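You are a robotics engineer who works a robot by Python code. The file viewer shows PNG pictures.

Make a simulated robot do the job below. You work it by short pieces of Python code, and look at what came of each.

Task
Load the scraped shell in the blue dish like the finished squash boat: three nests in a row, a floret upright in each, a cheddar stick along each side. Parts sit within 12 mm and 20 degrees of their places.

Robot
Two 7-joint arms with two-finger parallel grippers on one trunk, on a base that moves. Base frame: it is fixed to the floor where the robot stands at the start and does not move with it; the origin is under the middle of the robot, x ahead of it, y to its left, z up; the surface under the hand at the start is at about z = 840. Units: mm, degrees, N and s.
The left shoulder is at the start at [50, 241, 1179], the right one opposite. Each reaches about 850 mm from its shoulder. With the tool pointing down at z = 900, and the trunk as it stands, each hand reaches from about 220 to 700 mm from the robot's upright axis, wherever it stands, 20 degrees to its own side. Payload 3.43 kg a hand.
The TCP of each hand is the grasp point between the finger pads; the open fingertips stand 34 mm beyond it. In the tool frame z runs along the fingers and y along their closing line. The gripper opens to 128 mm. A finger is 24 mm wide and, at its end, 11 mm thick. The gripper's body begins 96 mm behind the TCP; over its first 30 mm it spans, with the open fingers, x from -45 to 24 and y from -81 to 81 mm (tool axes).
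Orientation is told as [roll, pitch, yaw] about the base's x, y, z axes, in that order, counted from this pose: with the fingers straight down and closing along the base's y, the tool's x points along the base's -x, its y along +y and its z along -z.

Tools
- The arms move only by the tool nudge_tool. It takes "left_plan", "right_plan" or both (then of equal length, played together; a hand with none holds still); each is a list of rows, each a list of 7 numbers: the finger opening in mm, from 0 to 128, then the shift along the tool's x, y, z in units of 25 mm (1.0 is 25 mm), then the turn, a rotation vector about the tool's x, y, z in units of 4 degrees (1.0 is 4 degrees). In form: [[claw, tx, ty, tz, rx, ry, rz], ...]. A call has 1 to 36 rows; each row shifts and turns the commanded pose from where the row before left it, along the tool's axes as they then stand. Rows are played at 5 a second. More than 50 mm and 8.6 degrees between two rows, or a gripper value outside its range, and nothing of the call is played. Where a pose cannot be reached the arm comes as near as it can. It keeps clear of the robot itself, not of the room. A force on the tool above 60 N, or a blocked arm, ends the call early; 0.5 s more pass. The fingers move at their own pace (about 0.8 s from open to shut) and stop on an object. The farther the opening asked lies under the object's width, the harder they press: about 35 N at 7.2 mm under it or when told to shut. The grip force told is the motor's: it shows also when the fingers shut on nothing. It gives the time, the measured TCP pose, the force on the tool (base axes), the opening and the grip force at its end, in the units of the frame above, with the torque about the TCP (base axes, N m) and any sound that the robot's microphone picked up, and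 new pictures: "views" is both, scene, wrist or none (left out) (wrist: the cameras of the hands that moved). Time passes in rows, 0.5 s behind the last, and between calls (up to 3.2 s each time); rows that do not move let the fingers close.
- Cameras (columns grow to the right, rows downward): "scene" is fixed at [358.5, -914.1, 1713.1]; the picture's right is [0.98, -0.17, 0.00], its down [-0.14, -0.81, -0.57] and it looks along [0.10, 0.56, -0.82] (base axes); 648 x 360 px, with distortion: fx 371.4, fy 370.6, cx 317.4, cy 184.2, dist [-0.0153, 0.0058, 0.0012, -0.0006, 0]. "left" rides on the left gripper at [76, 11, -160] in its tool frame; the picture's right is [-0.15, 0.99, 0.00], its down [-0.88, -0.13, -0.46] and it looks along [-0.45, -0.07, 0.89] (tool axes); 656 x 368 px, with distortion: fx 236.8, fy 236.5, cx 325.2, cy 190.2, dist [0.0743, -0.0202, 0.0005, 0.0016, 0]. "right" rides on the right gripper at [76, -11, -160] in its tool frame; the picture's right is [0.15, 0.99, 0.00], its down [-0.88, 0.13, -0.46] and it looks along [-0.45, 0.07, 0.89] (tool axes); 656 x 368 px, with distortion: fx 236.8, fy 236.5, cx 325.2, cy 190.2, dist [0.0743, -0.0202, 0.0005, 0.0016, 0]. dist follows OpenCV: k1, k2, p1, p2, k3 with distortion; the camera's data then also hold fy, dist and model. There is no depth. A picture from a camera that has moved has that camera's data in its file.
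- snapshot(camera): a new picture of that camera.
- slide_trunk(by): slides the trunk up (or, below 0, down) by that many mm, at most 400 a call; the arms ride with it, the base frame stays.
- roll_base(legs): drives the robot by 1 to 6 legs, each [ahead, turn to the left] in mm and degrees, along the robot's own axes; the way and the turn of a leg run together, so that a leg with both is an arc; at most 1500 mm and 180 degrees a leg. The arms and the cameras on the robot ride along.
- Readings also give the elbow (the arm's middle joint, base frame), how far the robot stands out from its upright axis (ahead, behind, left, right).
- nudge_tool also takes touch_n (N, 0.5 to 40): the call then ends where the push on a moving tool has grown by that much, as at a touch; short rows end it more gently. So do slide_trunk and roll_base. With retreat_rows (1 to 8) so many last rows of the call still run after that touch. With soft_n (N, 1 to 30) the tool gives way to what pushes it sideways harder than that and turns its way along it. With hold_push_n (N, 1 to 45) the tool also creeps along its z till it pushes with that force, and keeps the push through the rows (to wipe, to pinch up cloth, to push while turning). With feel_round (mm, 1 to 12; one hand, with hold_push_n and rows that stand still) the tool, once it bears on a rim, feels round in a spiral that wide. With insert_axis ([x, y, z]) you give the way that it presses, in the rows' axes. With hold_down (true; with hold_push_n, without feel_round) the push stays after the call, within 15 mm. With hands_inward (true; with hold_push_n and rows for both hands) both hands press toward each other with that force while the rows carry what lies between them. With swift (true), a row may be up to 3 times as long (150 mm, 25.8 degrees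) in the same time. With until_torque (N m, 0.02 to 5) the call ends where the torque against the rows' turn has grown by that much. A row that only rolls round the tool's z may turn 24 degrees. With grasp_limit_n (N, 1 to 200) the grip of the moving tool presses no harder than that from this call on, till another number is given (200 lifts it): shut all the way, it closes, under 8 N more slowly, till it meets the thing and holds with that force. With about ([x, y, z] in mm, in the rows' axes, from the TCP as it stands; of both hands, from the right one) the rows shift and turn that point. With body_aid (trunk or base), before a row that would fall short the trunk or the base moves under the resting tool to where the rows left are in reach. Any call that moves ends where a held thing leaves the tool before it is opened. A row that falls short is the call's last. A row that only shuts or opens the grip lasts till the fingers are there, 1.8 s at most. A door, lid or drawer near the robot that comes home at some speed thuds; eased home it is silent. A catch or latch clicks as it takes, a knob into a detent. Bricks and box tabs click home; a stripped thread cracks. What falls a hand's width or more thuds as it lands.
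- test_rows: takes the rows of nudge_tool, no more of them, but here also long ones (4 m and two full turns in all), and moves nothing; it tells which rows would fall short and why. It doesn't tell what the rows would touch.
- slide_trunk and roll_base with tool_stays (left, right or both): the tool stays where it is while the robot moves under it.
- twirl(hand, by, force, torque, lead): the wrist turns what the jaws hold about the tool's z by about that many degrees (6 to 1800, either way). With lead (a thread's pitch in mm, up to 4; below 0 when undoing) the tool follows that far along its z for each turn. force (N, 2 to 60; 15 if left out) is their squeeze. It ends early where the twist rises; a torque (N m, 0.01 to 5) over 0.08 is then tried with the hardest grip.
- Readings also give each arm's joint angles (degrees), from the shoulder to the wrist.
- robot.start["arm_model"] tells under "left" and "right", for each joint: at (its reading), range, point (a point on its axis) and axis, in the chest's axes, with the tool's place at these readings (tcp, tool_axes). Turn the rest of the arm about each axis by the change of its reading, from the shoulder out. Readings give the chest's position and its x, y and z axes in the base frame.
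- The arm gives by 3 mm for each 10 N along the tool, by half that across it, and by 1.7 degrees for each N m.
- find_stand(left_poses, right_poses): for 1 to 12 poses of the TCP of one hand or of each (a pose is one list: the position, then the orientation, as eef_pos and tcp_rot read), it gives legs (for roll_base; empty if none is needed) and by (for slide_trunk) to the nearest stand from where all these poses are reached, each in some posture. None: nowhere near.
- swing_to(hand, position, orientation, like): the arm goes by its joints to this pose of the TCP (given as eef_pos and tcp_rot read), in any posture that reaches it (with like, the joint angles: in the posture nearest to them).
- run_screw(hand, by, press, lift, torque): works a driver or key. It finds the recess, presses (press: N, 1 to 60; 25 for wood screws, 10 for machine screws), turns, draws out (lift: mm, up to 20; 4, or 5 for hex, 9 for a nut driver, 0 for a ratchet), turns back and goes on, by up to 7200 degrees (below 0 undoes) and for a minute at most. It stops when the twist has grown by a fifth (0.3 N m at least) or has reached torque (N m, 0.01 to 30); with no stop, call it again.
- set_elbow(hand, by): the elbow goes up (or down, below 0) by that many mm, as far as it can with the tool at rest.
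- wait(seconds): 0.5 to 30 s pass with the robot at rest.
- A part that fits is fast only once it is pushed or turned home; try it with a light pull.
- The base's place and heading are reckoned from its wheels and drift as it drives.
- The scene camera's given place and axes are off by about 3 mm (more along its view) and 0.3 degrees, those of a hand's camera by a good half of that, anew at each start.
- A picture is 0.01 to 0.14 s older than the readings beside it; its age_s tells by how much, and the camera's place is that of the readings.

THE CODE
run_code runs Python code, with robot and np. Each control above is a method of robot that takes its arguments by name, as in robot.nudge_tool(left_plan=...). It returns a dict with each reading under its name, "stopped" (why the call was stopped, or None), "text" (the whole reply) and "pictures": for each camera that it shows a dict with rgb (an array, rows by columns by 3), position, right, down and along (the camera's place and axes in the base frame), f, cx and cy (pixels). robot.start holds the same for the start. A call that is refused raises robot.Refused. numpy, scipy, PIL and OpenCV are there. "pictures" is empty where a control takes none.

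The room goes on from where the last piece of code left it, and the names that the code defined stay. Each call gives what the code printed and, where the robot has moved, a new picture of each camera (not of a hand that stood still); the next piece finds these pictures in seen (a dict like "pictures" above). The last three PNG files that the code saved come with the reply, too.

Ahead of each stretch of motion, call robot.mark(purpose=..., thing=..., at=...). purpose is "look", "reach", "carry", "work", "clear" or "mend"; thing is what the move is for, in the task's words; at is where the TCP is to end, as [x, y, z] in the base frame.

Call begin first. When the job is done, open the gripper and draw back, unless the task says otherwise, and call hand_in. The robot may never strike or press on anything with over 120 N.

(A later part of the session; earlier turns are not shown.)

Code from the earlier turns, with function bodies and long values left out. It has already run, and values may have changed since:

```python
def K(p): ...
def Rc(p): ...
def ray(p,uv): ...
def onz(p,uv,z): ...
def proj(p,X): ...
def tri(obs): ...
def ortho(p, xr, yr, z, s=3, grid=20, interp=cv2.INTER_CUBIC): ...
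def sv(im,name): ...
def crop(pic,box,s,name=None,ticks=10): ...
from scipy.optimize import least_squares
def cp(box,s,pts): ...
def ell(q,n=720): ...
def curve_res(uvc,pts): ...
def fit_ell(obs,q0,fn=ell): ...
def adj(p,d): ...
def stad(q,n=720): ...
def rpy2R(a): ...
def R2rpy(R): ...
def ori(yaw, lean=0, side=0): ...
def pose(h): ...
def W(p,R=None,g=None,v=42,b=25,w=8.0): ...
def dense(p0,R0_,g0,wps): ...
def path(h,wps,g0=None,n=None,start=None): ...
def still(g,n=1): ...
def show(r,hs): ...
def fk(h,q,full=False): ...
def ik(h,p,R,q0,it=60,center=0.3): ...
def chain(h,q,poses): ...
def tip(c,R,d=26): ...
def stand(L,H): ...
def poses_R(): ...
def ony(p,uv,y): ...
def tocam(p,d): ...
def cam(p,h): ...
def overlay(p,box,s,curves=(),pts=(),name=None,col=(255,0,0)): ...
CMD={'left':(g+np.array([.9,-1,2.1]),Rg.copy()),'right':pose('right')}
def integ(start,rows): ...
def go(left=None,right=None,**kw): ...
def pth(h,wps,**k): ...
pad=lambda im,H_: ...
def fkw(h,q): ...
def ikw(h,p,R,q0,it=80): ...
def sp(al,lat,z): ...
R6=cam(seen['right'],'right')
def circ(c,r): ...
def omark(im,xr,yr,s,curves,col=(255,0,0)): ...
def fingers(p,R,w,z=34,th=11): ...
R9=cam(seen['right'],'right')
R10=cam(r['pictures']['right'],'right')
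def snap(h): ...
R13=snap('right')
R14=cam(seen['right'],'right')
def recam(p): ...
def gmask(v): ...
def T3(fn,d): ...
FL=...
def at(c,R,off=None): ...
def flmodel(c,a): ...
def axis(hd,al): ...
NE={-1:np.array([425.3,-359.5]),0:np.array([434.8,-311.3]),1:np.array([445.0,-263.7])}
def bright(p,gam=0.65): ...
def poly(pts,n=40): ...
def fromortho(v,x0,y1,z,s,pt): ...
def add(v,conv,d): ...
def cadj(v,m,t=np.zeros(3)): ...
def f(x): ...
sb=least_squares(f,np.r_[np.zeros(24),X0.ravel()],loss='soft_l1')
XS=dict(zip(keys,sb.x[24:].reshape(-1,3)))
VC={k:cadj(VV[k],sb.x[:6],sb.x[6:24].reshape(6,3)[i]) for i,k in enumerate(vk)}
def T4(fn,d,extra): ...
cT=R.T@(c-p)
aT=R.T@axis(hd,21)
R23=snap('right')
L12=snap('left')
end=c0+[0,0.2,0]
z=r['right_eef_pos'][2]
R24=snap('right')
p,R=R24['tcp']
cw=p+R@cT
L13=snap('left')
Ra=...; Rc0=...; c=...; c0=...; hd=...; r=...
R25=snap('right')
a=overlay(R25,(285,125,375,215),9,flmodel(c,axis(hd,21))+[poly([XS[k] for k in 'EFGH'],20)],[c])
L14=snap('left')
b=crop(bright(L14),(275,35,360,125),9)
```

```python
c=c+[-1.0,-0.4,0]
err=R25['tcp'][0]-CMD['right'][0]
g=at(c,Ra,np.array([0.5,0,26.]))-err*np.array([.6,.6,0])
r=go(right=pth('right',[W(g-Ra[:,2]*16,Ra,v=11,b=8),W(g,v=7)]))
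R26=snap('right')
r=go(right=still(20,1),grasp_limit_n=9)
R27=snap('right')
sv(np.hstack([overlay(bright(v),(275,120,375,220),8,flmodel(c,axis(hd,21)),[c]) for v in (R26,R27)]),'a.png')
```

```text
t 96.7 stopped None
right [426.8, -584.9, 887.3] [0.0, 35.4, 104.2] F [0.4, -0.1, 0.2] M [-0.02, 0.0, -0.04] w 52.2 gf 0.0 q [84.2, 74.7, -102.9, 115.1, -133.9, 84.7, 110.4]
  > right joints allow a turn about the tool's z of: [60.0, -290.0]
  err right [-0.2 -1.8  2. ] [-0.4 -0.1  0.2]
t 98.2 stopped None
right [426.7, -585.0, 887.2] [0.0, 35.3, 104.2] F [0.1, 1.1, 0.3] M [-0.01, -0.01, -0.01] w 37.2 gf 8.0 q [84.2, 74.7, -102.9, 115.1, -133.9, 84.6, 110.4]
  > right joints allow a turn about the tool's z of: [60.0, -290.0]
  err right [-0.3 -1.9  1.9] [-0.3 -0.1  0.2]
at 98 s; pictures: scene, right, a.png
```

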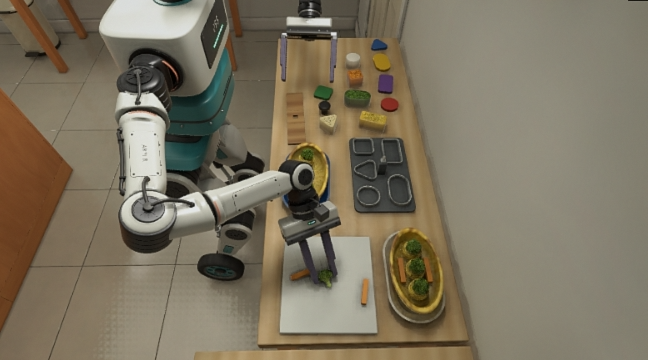

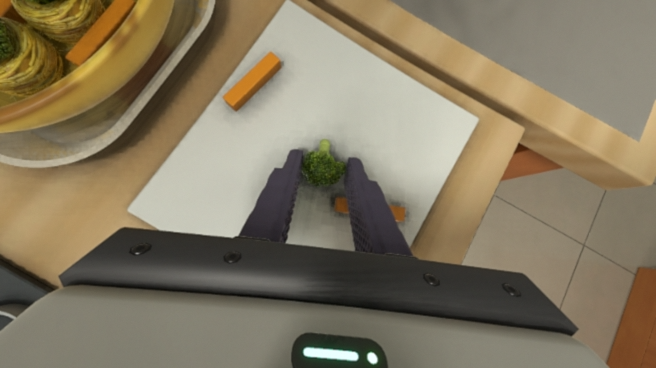

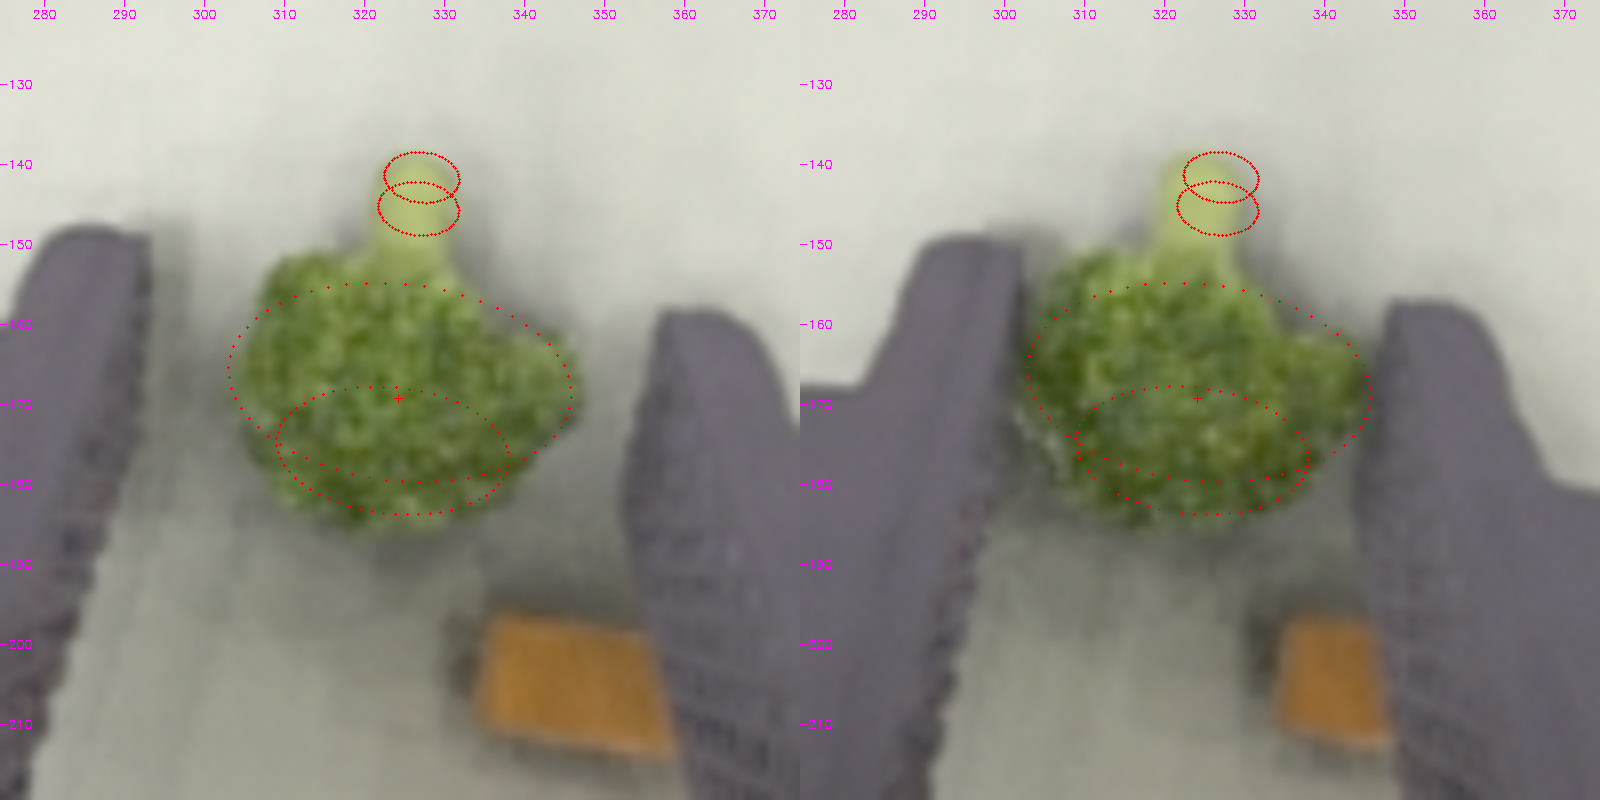

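```python
p,R=R27['tcp'];cT=R.T@(c-p);cT[1]-=1.7;aT=R.T@axis(hd,21);print(cT,aT)
Rb=ori(-277,-33.7);print('axis at place',Rb@aT)
NE[0]=np.array([434.8,-312.3])
tg=at([*NE[0],944],Rb,cT)
c0,Rc0=CMD['right']
rows=pth('right',[W(c0+[0,0,50],ori(hd,30),v=20,b=25),W((c0+tg)/2+[0,0,68],ori(-266,-3),b=70),W(tg+[0,0,32],Rb,b=18),W(tg,v=12)])
t=robot.test_rows(right_plan=rows)['text'];print(len(rows),t)
if 'short' not in t:
    robot.mark(purpose='carry',thing='floret',at=list(at([*NE[0],913],Rb,cT)))
    r=go(right=rows)
R28=snap('right');p,R=R28['tcp'];cw=p+R@cT;print(p,CMD['right'][0],'crown',cw,R@aT)
a=overlay(bright(R28),(275,80,375,200),8,flmodel(cw,R@aT)+[circ([*NE[0],899],10)],[cw,[cw[0],cw[1],899]])
L15=snap('left')
b=crop(bright(L15),(285,35,345,95),16)
sv(np.hstack([a,b]),'a.png')
```

```text
[-0.13493172 -2.255727   27.26557937] [-0.55207226 -0.00336474 -0.83378948]
axis at place [ 0.00293449 -0.00370993  0.99998881]
16 every row is in reach
t 101.8 stopped None
right [428.7, -327.8, 967.7] [-0.2, -33.3, 83.1] F [0.2, -0.5, 0.4] M [-0.01, 0.0, 0.03] w 37.2 gf 8.4 q [81.3, 74.0, -84.5, 113.6, -64.2, 71.3, 117.2]
  > right joints allow a turn about the tool's z of: [50.0, -290.0]
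  err right [-2.  -0.6  1.1] [-0.4 -0.1 -0. ]
[ 427.17171627 -328.53917934  967.56885259] [ 430.70374787 -327.15190809  966.60884503] crown [ 431.29486998 -313.89961978  944.82679401] [1.45096624e-04 6.10435694e-03 9.99981358e-01]
at 102 s; pictures: scene, right, a.png
```

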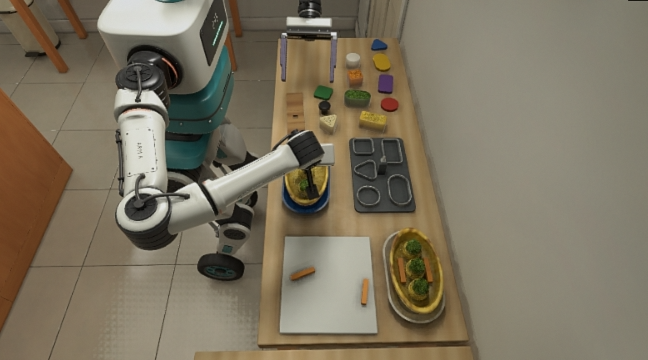

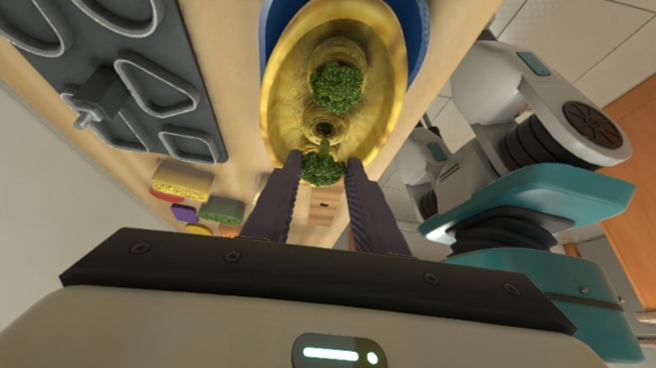

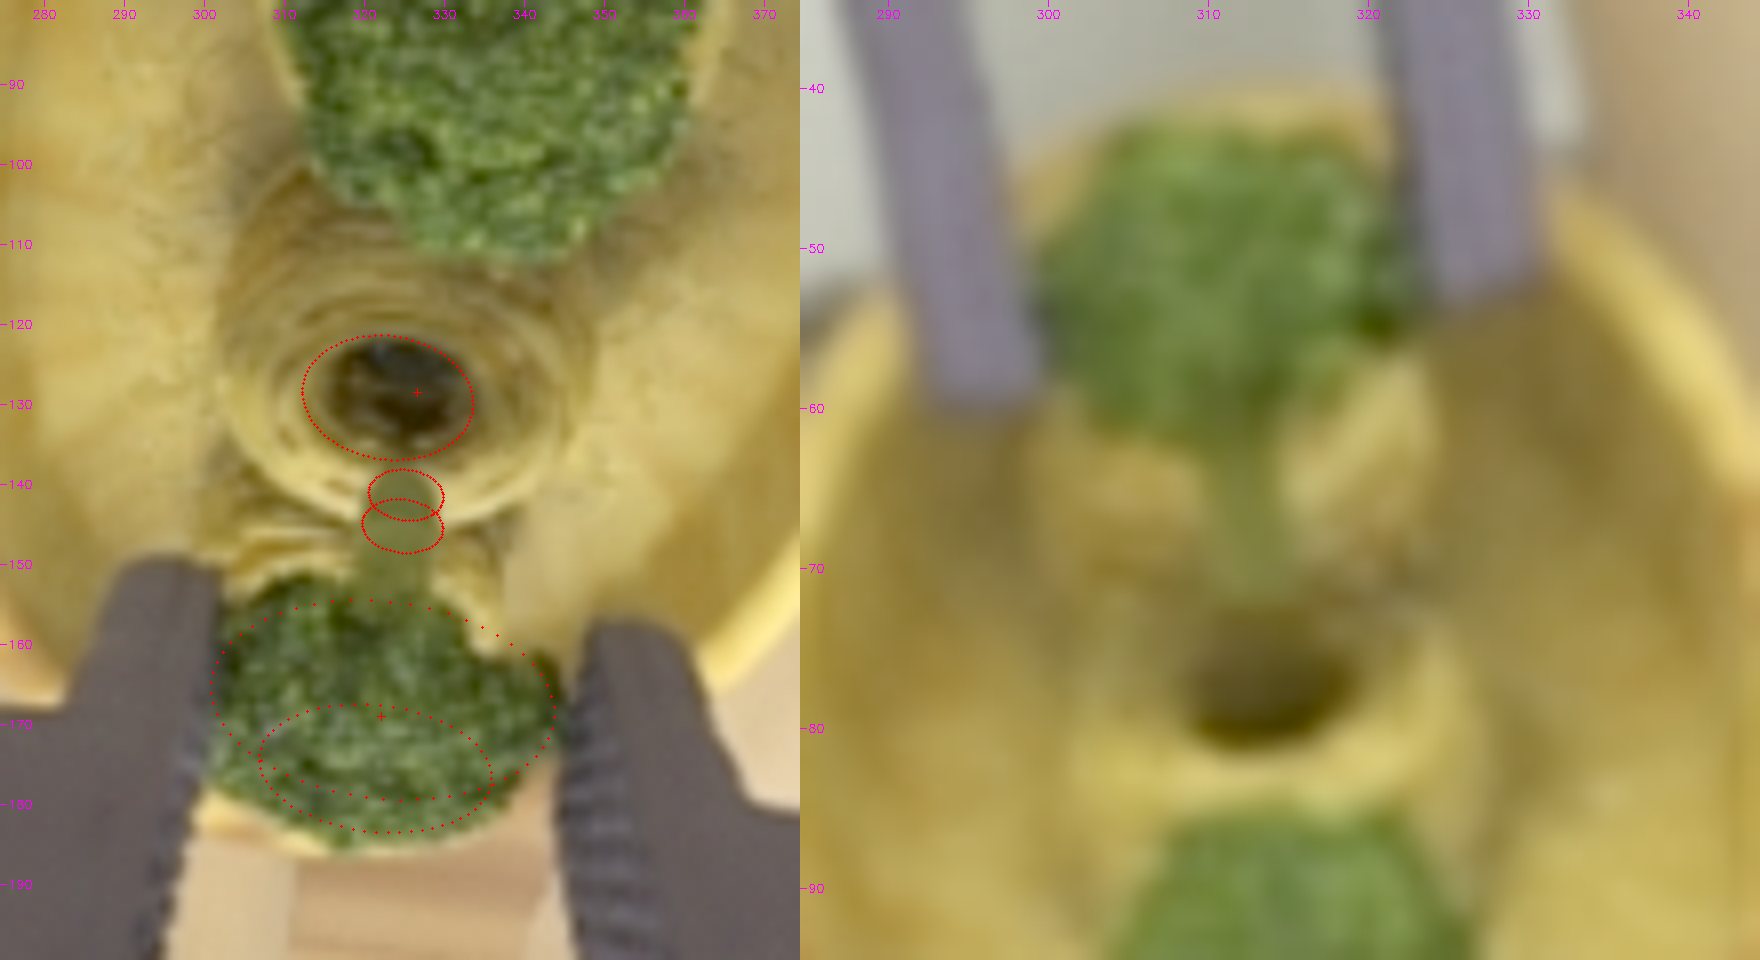

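```python
c0,Rc0=CMD['right'];end=c0+[0,0,0]
r=go(right=pth('right',[W(end+[0,0,-38],v=4)]),touch_n=2)
z=r['right_eef_pos'][2]
if r['stopped']:CMD['right']=(np.array([end[0],end[1],z]),Rc0)
R29=snap('right');p,R=R29['tcp'];cw=p+R@cT;print('crown',cw)
L16=snap('left')
a=overlay(bright(R29),(265,85,385,205),7,flmodel(cw,R@aT),[cw])
b=crop(bright(L16),(285,45,345,105),14)
sv(np.hstack([a,b]),'a.png')
```

```text
t 104.3 stopped stopped in row 10 (right hand): the force on the tool changed by as much as was asked; the commanded pose now lies on the row's line, as far along as the tool got
right [429.6, -327.4, 937.3] [-0.3, -33.2, 83.2] F [-0.2, -0.4, 0.5] M [0.01, -0.03, 0.02] w 37.2 gf 8.2 q [77.7, 73.5, -86.0, 112.9, -66.5, 67.6, 115.0]
  > right joints allow a turn about the tool's z of: [60.0, -290.0]
  > stopped in row 10 (right hand): the force on the tool changed by as much as was asked; the commanded pose now lies on the row's line, as far along as the tool got
  err right [0. 0. 0.] [0. 0. 0.]
crown [ 432.16937095 -313.58249904  914.59421375]
at 104 s; pictures: scene, right, a.png
```

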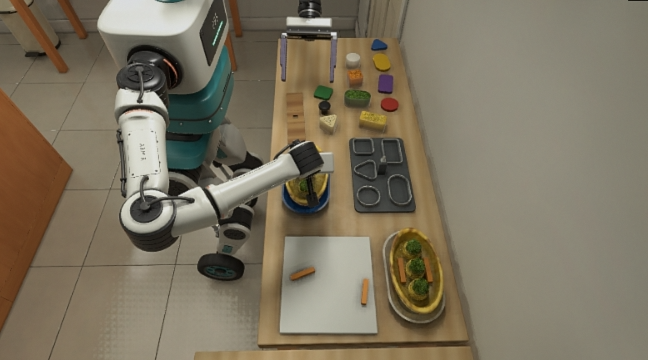

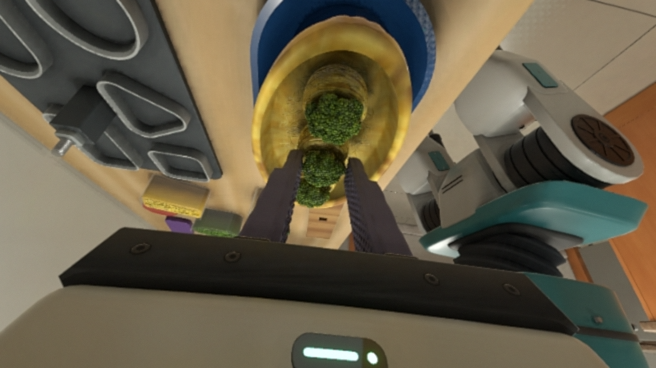

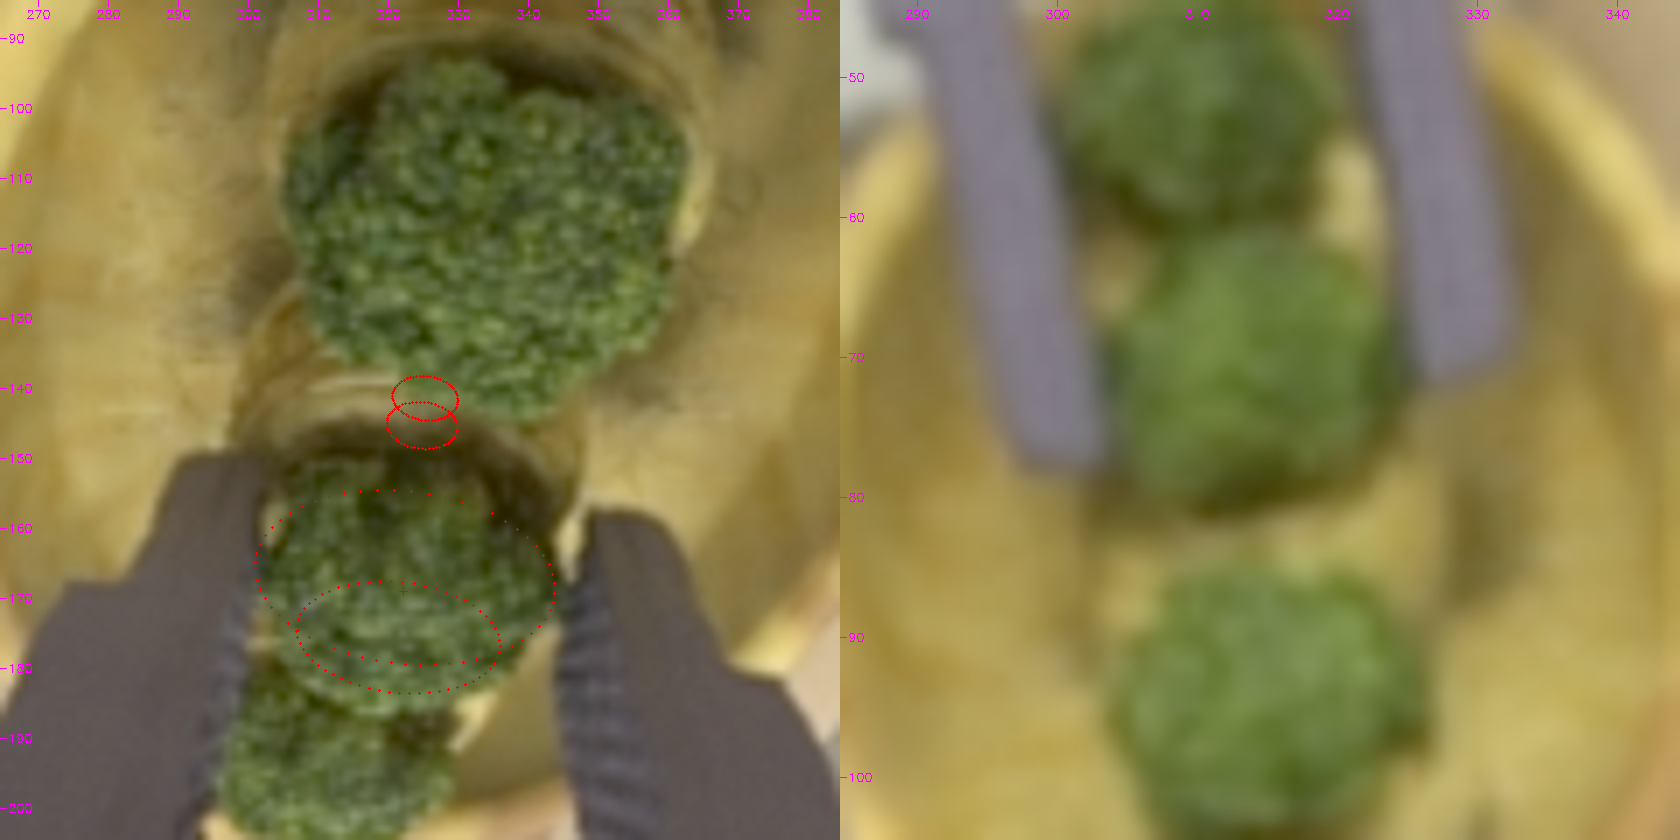

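```python
m6=sb.x[:6]
V6,V9,V13,V14,V10=[cadj(v,m6) for v in (R6,R9,R13,R14,R10)]
out6=cp((135,50),6,[(63,470),(90,370),(165,288),(300,215),(450,180),(620,167),(800,182),(1000,228),(1200,322),(1350,428),(1460,535),(1497,650),(1470,765),(1200,922),(1000,961),(650,922),(500,880),(330,800),(180,680),(95,570)])
in6=cp((135,50),6,[(165,480),(195,385),(290,310),(420,260),(600,231),(780,238),(950,270),(1120,337),(1280,440),(1400,550),(1433,640),(1200,893),(1000,926),(650,884),(500,838),(350,755),(230,645)])
out9=cp((250,70),6,[(75,480),(120,360),(230,268),(400,195),(560,160),(720,150),(900,167),(1100,215),(1280,300),(1430,410),(1497,540),(1470,670),(1380,780),(1220,865),(1050,910),(920,920),(600,897),(450,850),(300,770)])
in9=cp((250,70),6,[(175,450),(220,360),(330,280),(480,232),(680,211),(860,222),(1050,268),(1230,350),(1360,460),(1407,570),(1370,690),(1260,790),(1100,855),(930,880),(600,862),(450,815),(310,735)])
out13=cp((250,10),5,[(450,42),(350,70),(250,170),(160,320),(90,480),(52,650),(50,780),(180,1090),(300,1165),(440,1140),(680,760),(718,580),(720,400),(680,240),(590,105),(520,55)])
in13=cp((250,10),5,[(430,149),(330,180),(240,270),(160,390),(110,540),(88,690),(210,1070),(310,1127),(420,1110),(510,1035),(650,720),(672,570),(665,400),(620,270),(530,175)])
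qo,e=fit_ell([(V6,out6),(V9,out9),(V13,out13)],[434,-312,897,105,59,78]);print('outer',qo.round(1),e)
qi,e=fit_ell([(V6,in6),(V9,in9),(V13,in13)],[434,-312,897,93,52,78]);print('inner',qi.round(1),e)
# the finished boat's near stick, from R11 and R25
V11=VC['R11']
for nm,a,b in (('left end inner',(680,479),(730,468)),('right end inner',(452,838),(975,173))):
    print(nm,tri([(V11,cp((485,0),5,a)),(R25,cp((0,0),6,b))]))
print('right end outer',tri([(V11,cp((485,0),5,(388,836))),(R25,cp((0,0),6,(1040,207)))]))
mo11=cp((485,0),5,[(855,110),(720,260),(580,430),(460,600),(350,790),(285,940),(272,1060),(310,1180),(420,1228),(560,1200),(700,1140)])
mo25=cp((0,0),6,[(150,0),(60,170),(0,330),(20,700),(130,790),(300,828),(520,795),(700,715),(870,590),(1030,420),(1140,230),(1185,60)])
mi11=cp((485,0),5,[(855,215),(720,345),(600,480),(480,640),(385,830),(333,950),(330,1080),(385,1168),(500,1178),(620,1140)])
mi25=cp((0,0),6,[(200,0),(110,170),(65,400),(90,600),(200,700),(350,725),(520,690),(700,600),(870,470),(1010,310),(1090,150),(1125,10)])
qm,e=fit_ell([(V11,mi11),(R25,mi25)],[640,-631,897,93,52,79]);print('model inner',qm.round(1),e)
overlay(bright(V14),(240,0,420,255),4,[ell(qo),ell(qi)],[],'a.png');
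```

```text
outer [ 435.4 -313.1  896.9  105.9   59.8   77.3] 1.3625392383928432
inner [ 435.6 -313.2  896.1   94.    53.1   77.8] 0.9003110623568394
left end inner (array([ 614.84658882, -597.43124345,  893.70565173]), [array([0.2, 0.2]), array([0.1, 0.3])])
right end inner (array([ 607.00063571, -654.32602756,  892.5389995 ]), [array([-0.3, -0.4]), array([-0.2, -0.6])])
right end outer (array([ 597.05383225, -653.58938825,  892.1274084 ]), [array([-0.3, -0.3]), array([-0.2, -0.5])])
model inner [ 641.8 -632.9  900.6   92.    54.1   82.1] 1.4571336729159583
at 104 s; pictures: a.png
```

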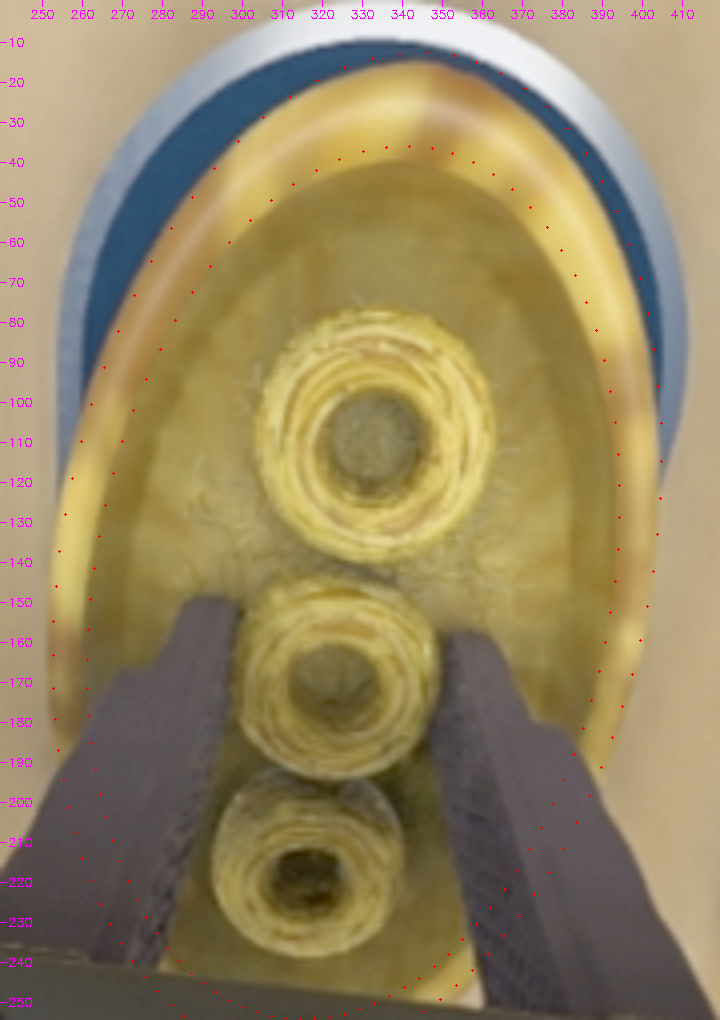

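```python
SC=np.array([435.5,-313.1]);SA=77.8
c0,Rc0=CMD['right']
s1=np.mean([XS[k] for k in 'EFGH'],0);Ra=ori(12.9-270)
ST=np.array([-3.2,0,28.5])     # middle of the stick's top face in the tool frame
g=at(s1,Ra,ST);pre=g+[0,0,32]
up=c0-Rc0[:,2]*14+[0,0,38]
rows=pth('right',[W(up,g=48,v=16,b=20),W(pre+[0,0,55],ori(-259,-4),g=76,b=35),W(pre,Ra,v=18)],g0=48)
t=robot.test_rows(right_plan=rows)['text'];print(len(rows),t)
if 'short' not in t:
    robot.mark(purpose='clear',thing='floret',at=list(up))
    r=go(right=still(48,2))
    robot.mark(purpose='reach',thing='cheddar stick',at=list(g))
    r=go(right=rows)
R30=snap('right');print(R30['tcp'][0],CMD['right'][0])
a=overlay(R30,(265,110,385,200),9,[poly([XS[k] for k in 'EFGH'],20)],[])
L17=snap('left');b=crop(bright(L17),(275,35,360,125),9)
sv(np.hstack([a,b]),'a.png')
```

```text
14 every row is in reach
t 105.3 stopped None
right [429.6, -327.4, 937.3] [-0.3, -33.2, 83.2] F [-0.2, -0.1, 0.2] M [0.03, -0.02, -0.02] w 48.1 gf 0.1 q [77.7, 73.5, -86.0, 112.9, -66.5, 67.6, 115.0]
  > right joints allow a turn about the tool's z of: [60.0, -290.0]
  err right [-1.1 -0.2  0. ] [-0.5 -0.2  0. ]
t 108.7 stopped None
right [381.9, -588.3, 918.2] [-0.2, 0.4, 103.1] F [-0.5, -0.3, 0.4] M [-0.03, 0.0, 0.0] w 76.1 gf 0.0 q [78.5, 84.0, -82.0, 98.2, -92.0, 86.6, 77.2]
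  > right joints allow a turn about the tool's z of: [90.0, -250.0]
  err right [-0.8 -2.1 -0.4] [-0.3 -0.3  0.2]
[ 380.64314415 -589.16036514  917.2105351 ] [ 382.69933407 -586.20704992  918.59364106]
at 109 s; pictures: scene, right, a.png
```

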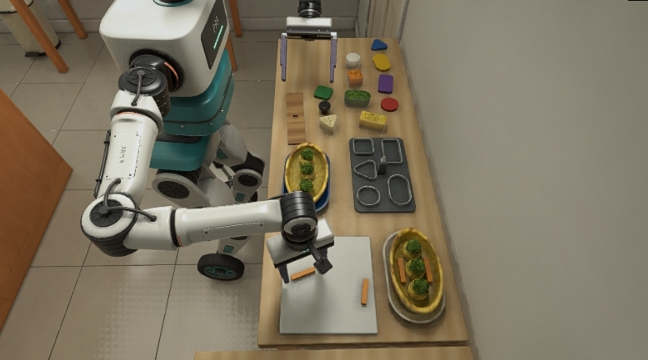

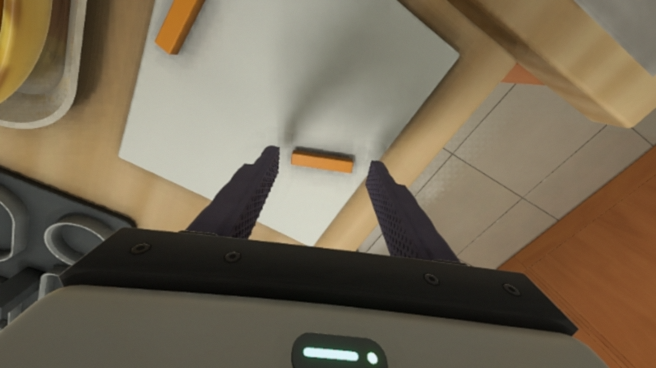

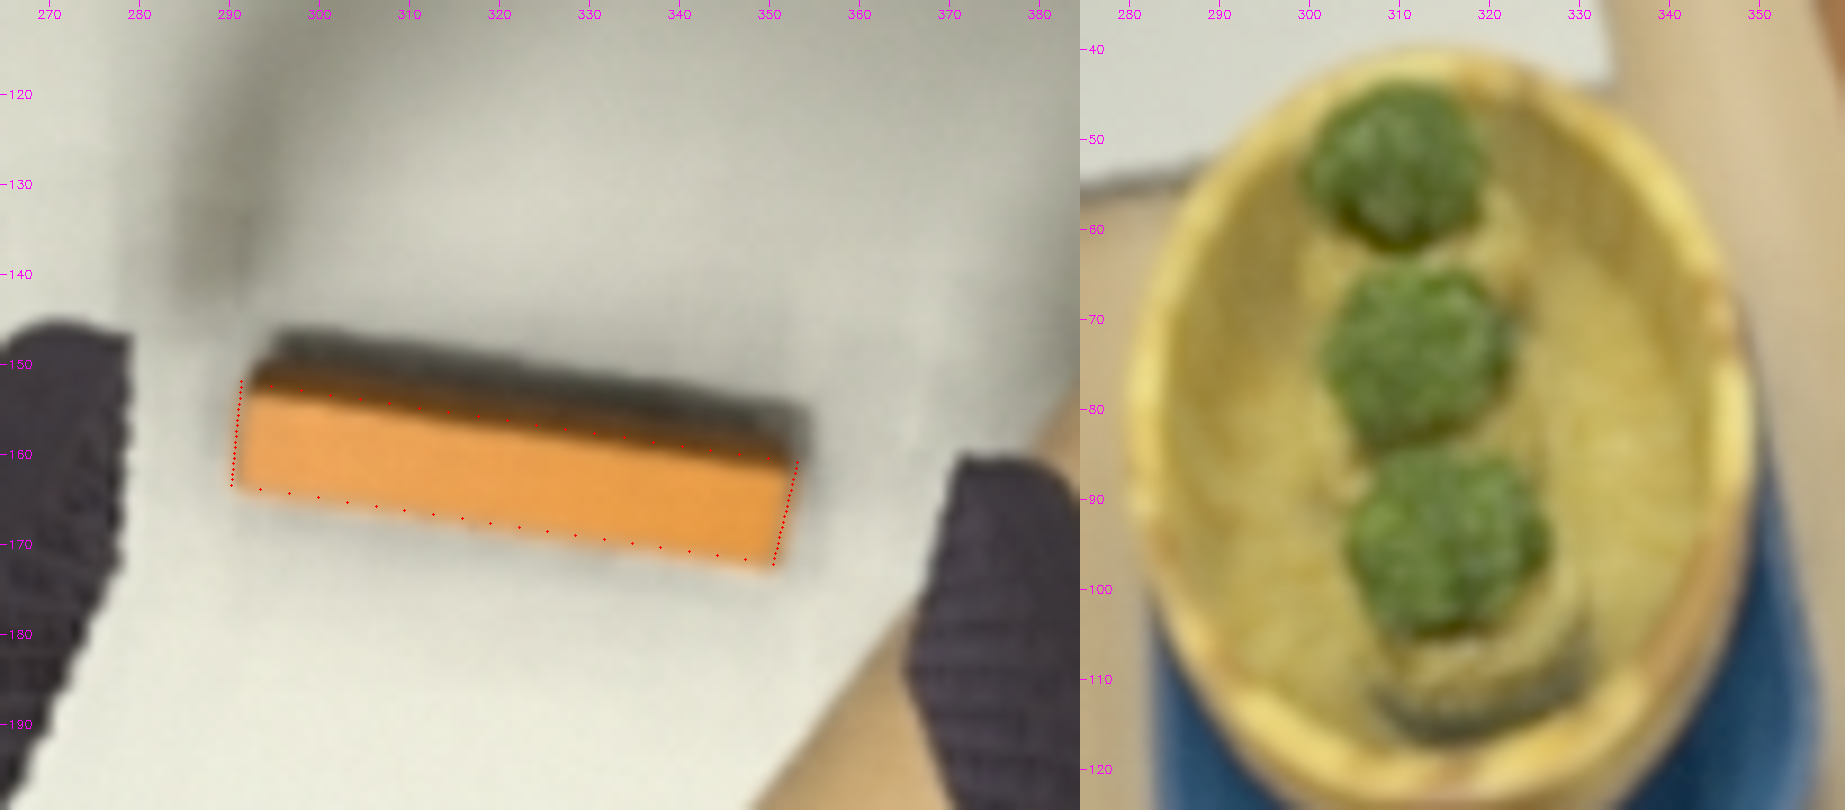

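```python
err=R30['tcp'][0]-CMD['right'][0]
g=at(s1,Ra,ST)-err*np.array([.6,.6,0])+[0,0,-0.5]
r=go(right=pth('right',[W(g,v=8)]))
R31=snap('right');p,R=R31['tcp'];sT=R.T@(s1-p);print('stick in tool',sT)
if sT[2]<30.2:
    r=go(right=still(40,1),grasp_limit_n=9)
R32=snap('right');p,R=R32['tcp'];print(R.T@(s1-p))
sv(np.hstack([overlay(bright(v),(270,130,380,200),8,[poly([XS[k] for k in 'EFGH'],20)],[]) for v in (R31,R32)]),'a.png')
```

```text
t 110.0 stopped None
right [385.0, -584.8, 886.1] [-0.2, 0.4, 103.1] F [0.2, 0.8, 0.2] M [-0.01, -0.03, 0.03] w 76.1 gf 0.1 q [75.8, 82.6, -85.2, 97.3, -93.4, 80.7, 78.0]
  > right joints allow a turn about the tool's z of: [90.0, -250.0]
  err right [ 1.1 -0.4  0. ] [-0.3 -0.3  0.2]
stick in tool [-3.68788917  0.62173296 27.52127027]
t 111.8 stopped None
right [385.1, -584.7, 886.3] [-0.2, 0.4, 103.1] F [-0.1, 0.6, -0.1] M [0.01, -0.01, -0.01] w 59.1 gf 10.0 q [75.7, 82.6, -85.2, 97.3, -93.4, 80.7, 78.0]
  > right joints allow a turn about the tool's z of: [90.0, -250.0]
  err right [ 1.2 -0.3  0.2] [-0.3 -0.3  0.2]
[-3.68040943  0.73611147 27.67777381]
at 112 s; pictures: scene, right, a.png
```

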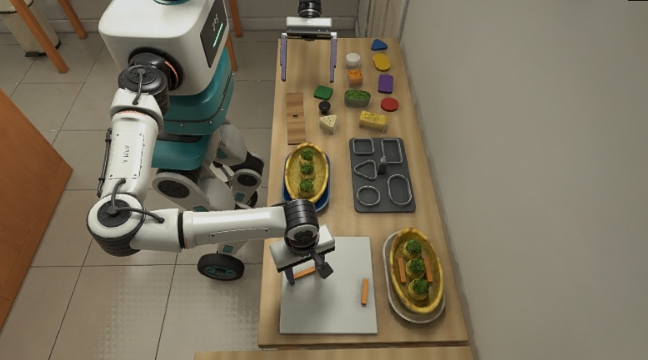

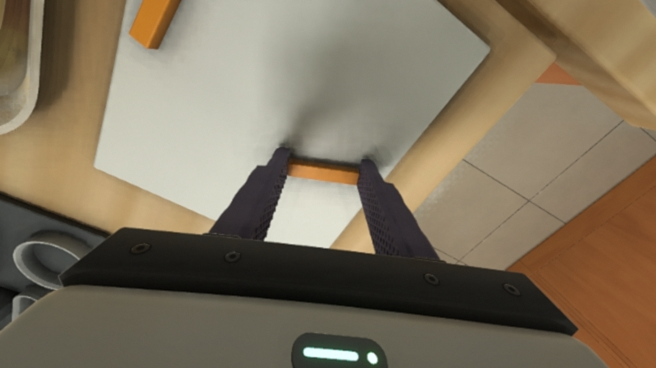

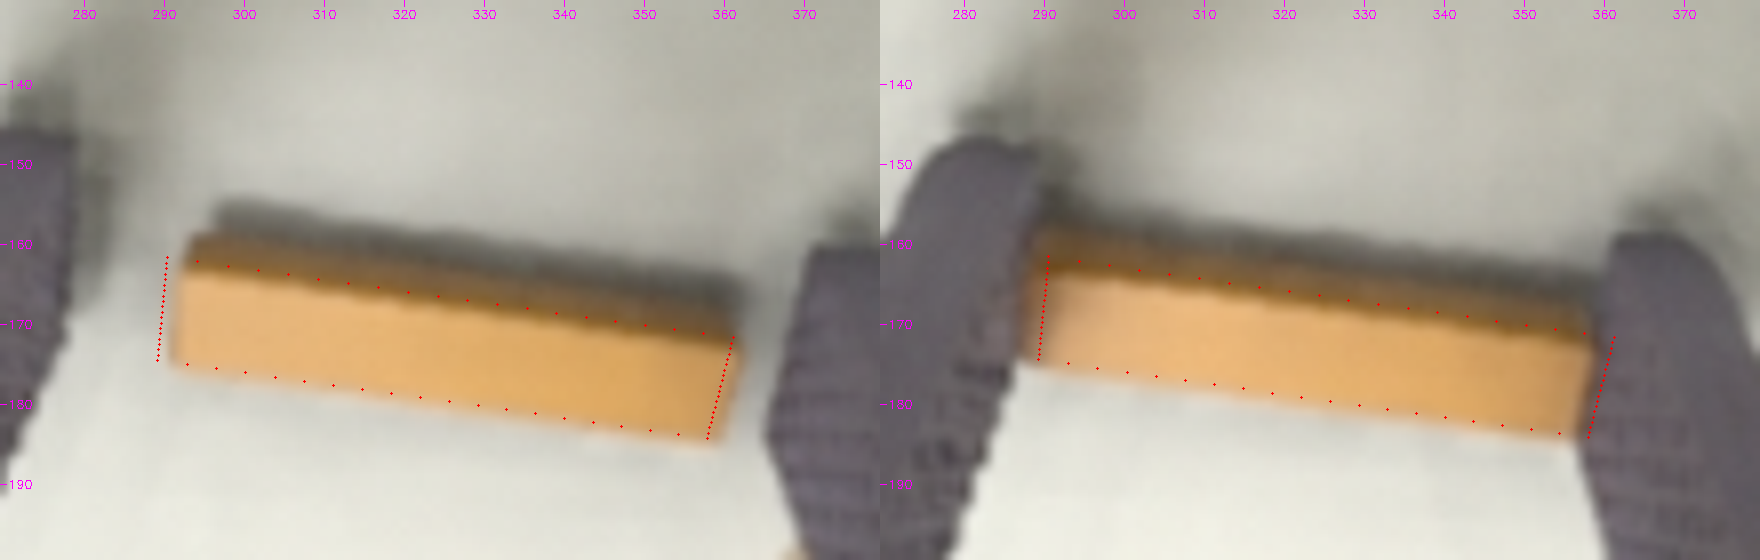

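```python
sT=np.array([-4.3,-0.9,27.7])
Rb=ori(SA-270);tg=sp(0,35,962)
c0,Rc0=CMD['right']
rows=pth('right',[W(c0+[0,0,85],ori(-250),v=24,b=45),W(tg+[0,0,25],Rb,b=22),W(tg,v=12)])
t=robot.test_rows(right_plan=rows)['text'];print(len(rows),t)
if 'short' not in t:
    robot.mark(purpose='carry',thing='cheddar stick',at=list(sp(0,35,928)))
    r=go(right=rows)
R33=snap('right');p,R=R33['tcp'];print(p,CMD['right'][0],R2rpy(R))
xr,yr=(365,510),(-420,-205)
def room(v,p,R,w,name):
    ims=[]
    for z in (896.5,910):
        cvs=[ell(np.array([*SC,z,94,53.1,SA]))]+[circ(sp(a,0,z),22) for a in (49,0,-49)]+fingers(p,R,w)
        ims.append(omark(ortho(bright(v),xr,yr,z,5),xr,yr,5,cvs))
    sv(np.hstack(ims),name)
room(R33,p,R,63,'a.png')
```

```text
15 every row is in reach
t 115.1 stopped None
right [467.7, -320.8, 960.8] [0.0, 0.3, 167.9] F [0.3, -0.4, -0.8] M [-0.02, 0.01, -0.02] w 59.1 gf 9.8 q [85.4, 50.9, -82.1, 113.6, -91.2, 95.0, 60.6]
  > right joints allow a turn about the tool's z of: [110.0, -230.0]
  err right [-2.  -0.3 -1.2] [-0.1 -0.3  0.1]
[ 467.80767502 -323.94757552  959.59249017] [ 469.7095563  -320.49636788  962.        ] [-1.00078905e-01  4.26948197e-01  1.67997978e+02]
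at 115 s; pictures: scene, right, a.png
```

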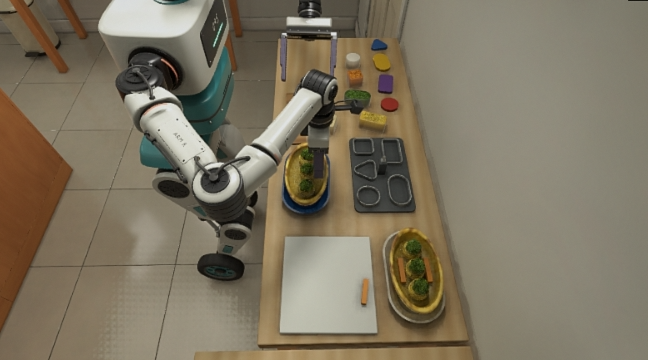

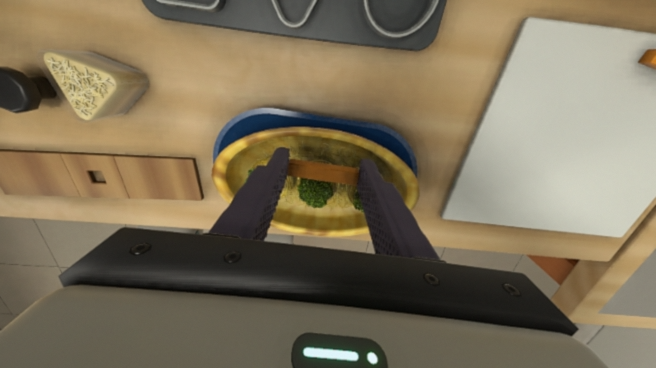

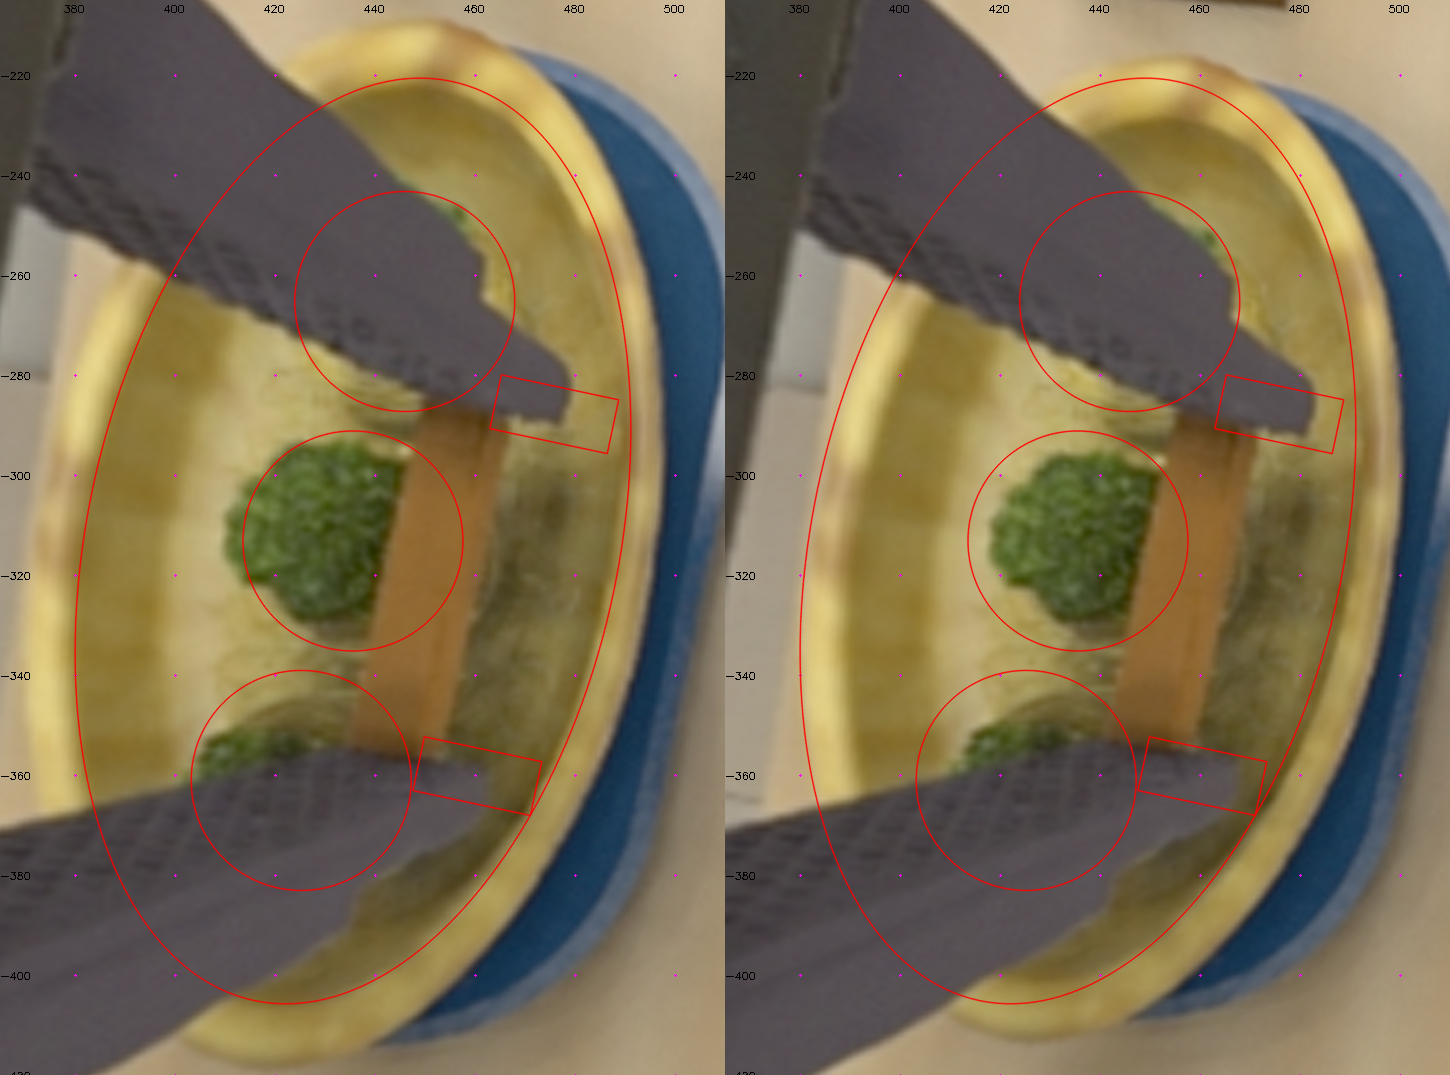

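```python
L18=snap('left')
# refit the parked left camera's small bias on the shell's rim
rim=cp((275,35),9,[(340,45),(220,80),(130,170),(70,290),(50,420),(75,560),(150,690),(260,775),(370,797),(490,765),(590,660),(655,520),(673,390),(645,260),(560,130),(450,60)])
def fL(x): return curve_res(proj(adj(L18,np.r_[x,0,0,0]),ell(np.array([435.2,-313.3,897.5,105.5,59.6,SA]))),rim)+list(x/8)
dLp=least_squares(fL,np.zeros(3)).x;print(dLp)
def snapL(): return adj(snap('left'),np.r_[dLp,0,0,0])
L18=snapL()
def fl3(p,R,w,dz=0):
    out=[]
    for sg in (-1,1):
        for x in (-12,12): out.append(np.linspace(p+R@np.array([x,sg*(w/2+11),34]),p+R@np.array([x,sg*(w/2+11),34+dz]),12))
    return out
overlay(bright(L18),(265,15,355,125),10,fl3(p,R,60,31)+[ell(np.array([*SC,896.5,94,53.1,SA]))],[],'a.png');
```

```text
[ 1.97115162  6.23919459 -3.82301243]
at 115 s; pictures: a.png
```

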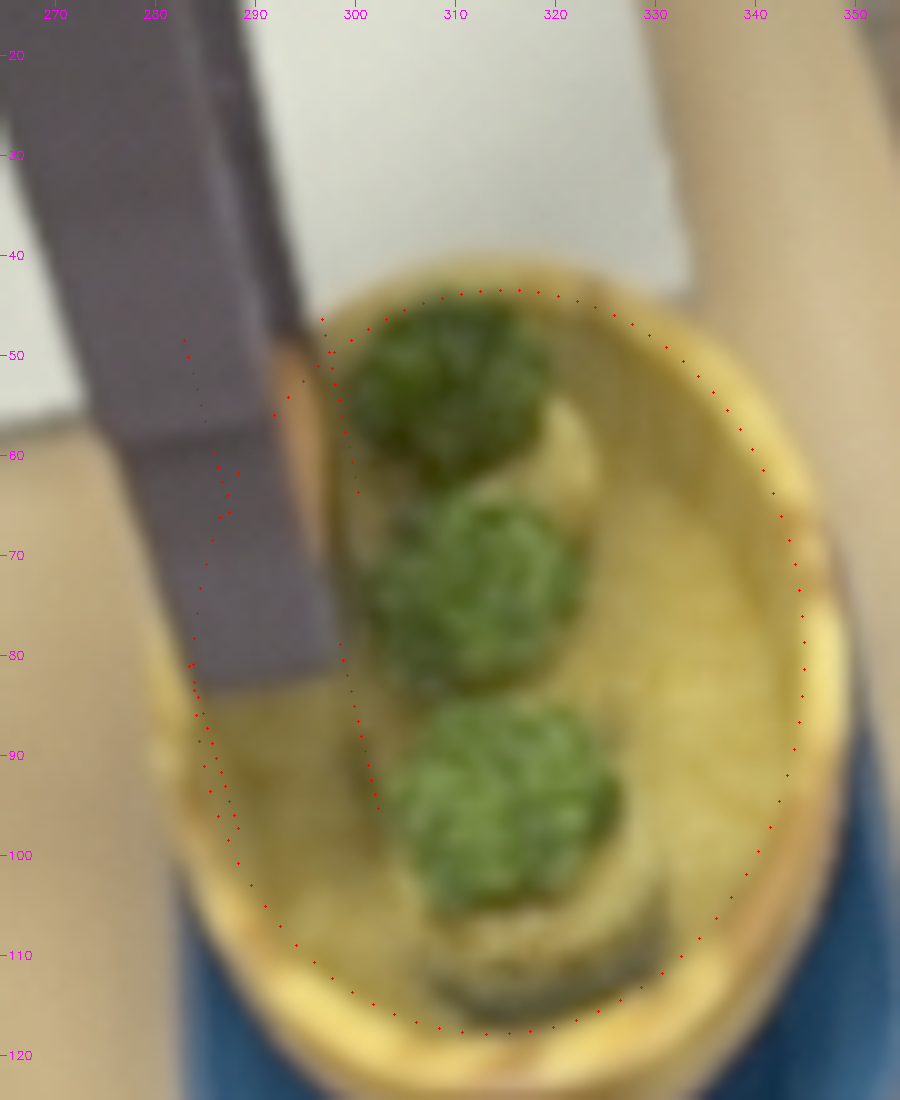

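```python
end=np.array([469.2,-319.8,0])
r=go(right=pth('right',[W(end+[0,0,954],v=4,b=3),W(end+[0,0,936],v=4)]),touch_n=2)
R34=snap('right');p,R=R34['tcp'];print(p,CMD['right'][0])
def al(p):
    t=np.radians(SA);d=np.array(p[:2])-SC;return round(d@[np.cos(t),np.sin(t)],1),round(d@[np.sin(t),-np.cos(t)],1)
print(al(p))
room(R34,p,R,63,'a.png')
overlay(bright(snapL()),(265,15,355,125),10,fl3(p,R,60,7)+[ell(np.array([*SC,896.5,94,53.1,SA]))],[],'b.png');
```

```text
t 116.9 stopped None
right [467.7, -320.9, 934.9] [0.0, 0.3, 167.9] F [-0.2, -0.3, 0.3] M [-0.02, -0.04, -0.01] w 59.1 gf 9.6 q [82.6, 51.0, -83.6, 113.4, -94.3, 92.3, 60.3]
  > right joints allow a turn about the tool's z of: [110.0, -230.0]
  err right [-1.5 -1.1 -1.1] [-0.1 -0.3  0.1]
[ 467.60344328 -323.69543688  934.29073382] [ 469.2 -319.8  936. ]
(np.float64(-3.6), np.float64(33.6))
at 117 s; pictures: scene, right, a.png, b.png
```

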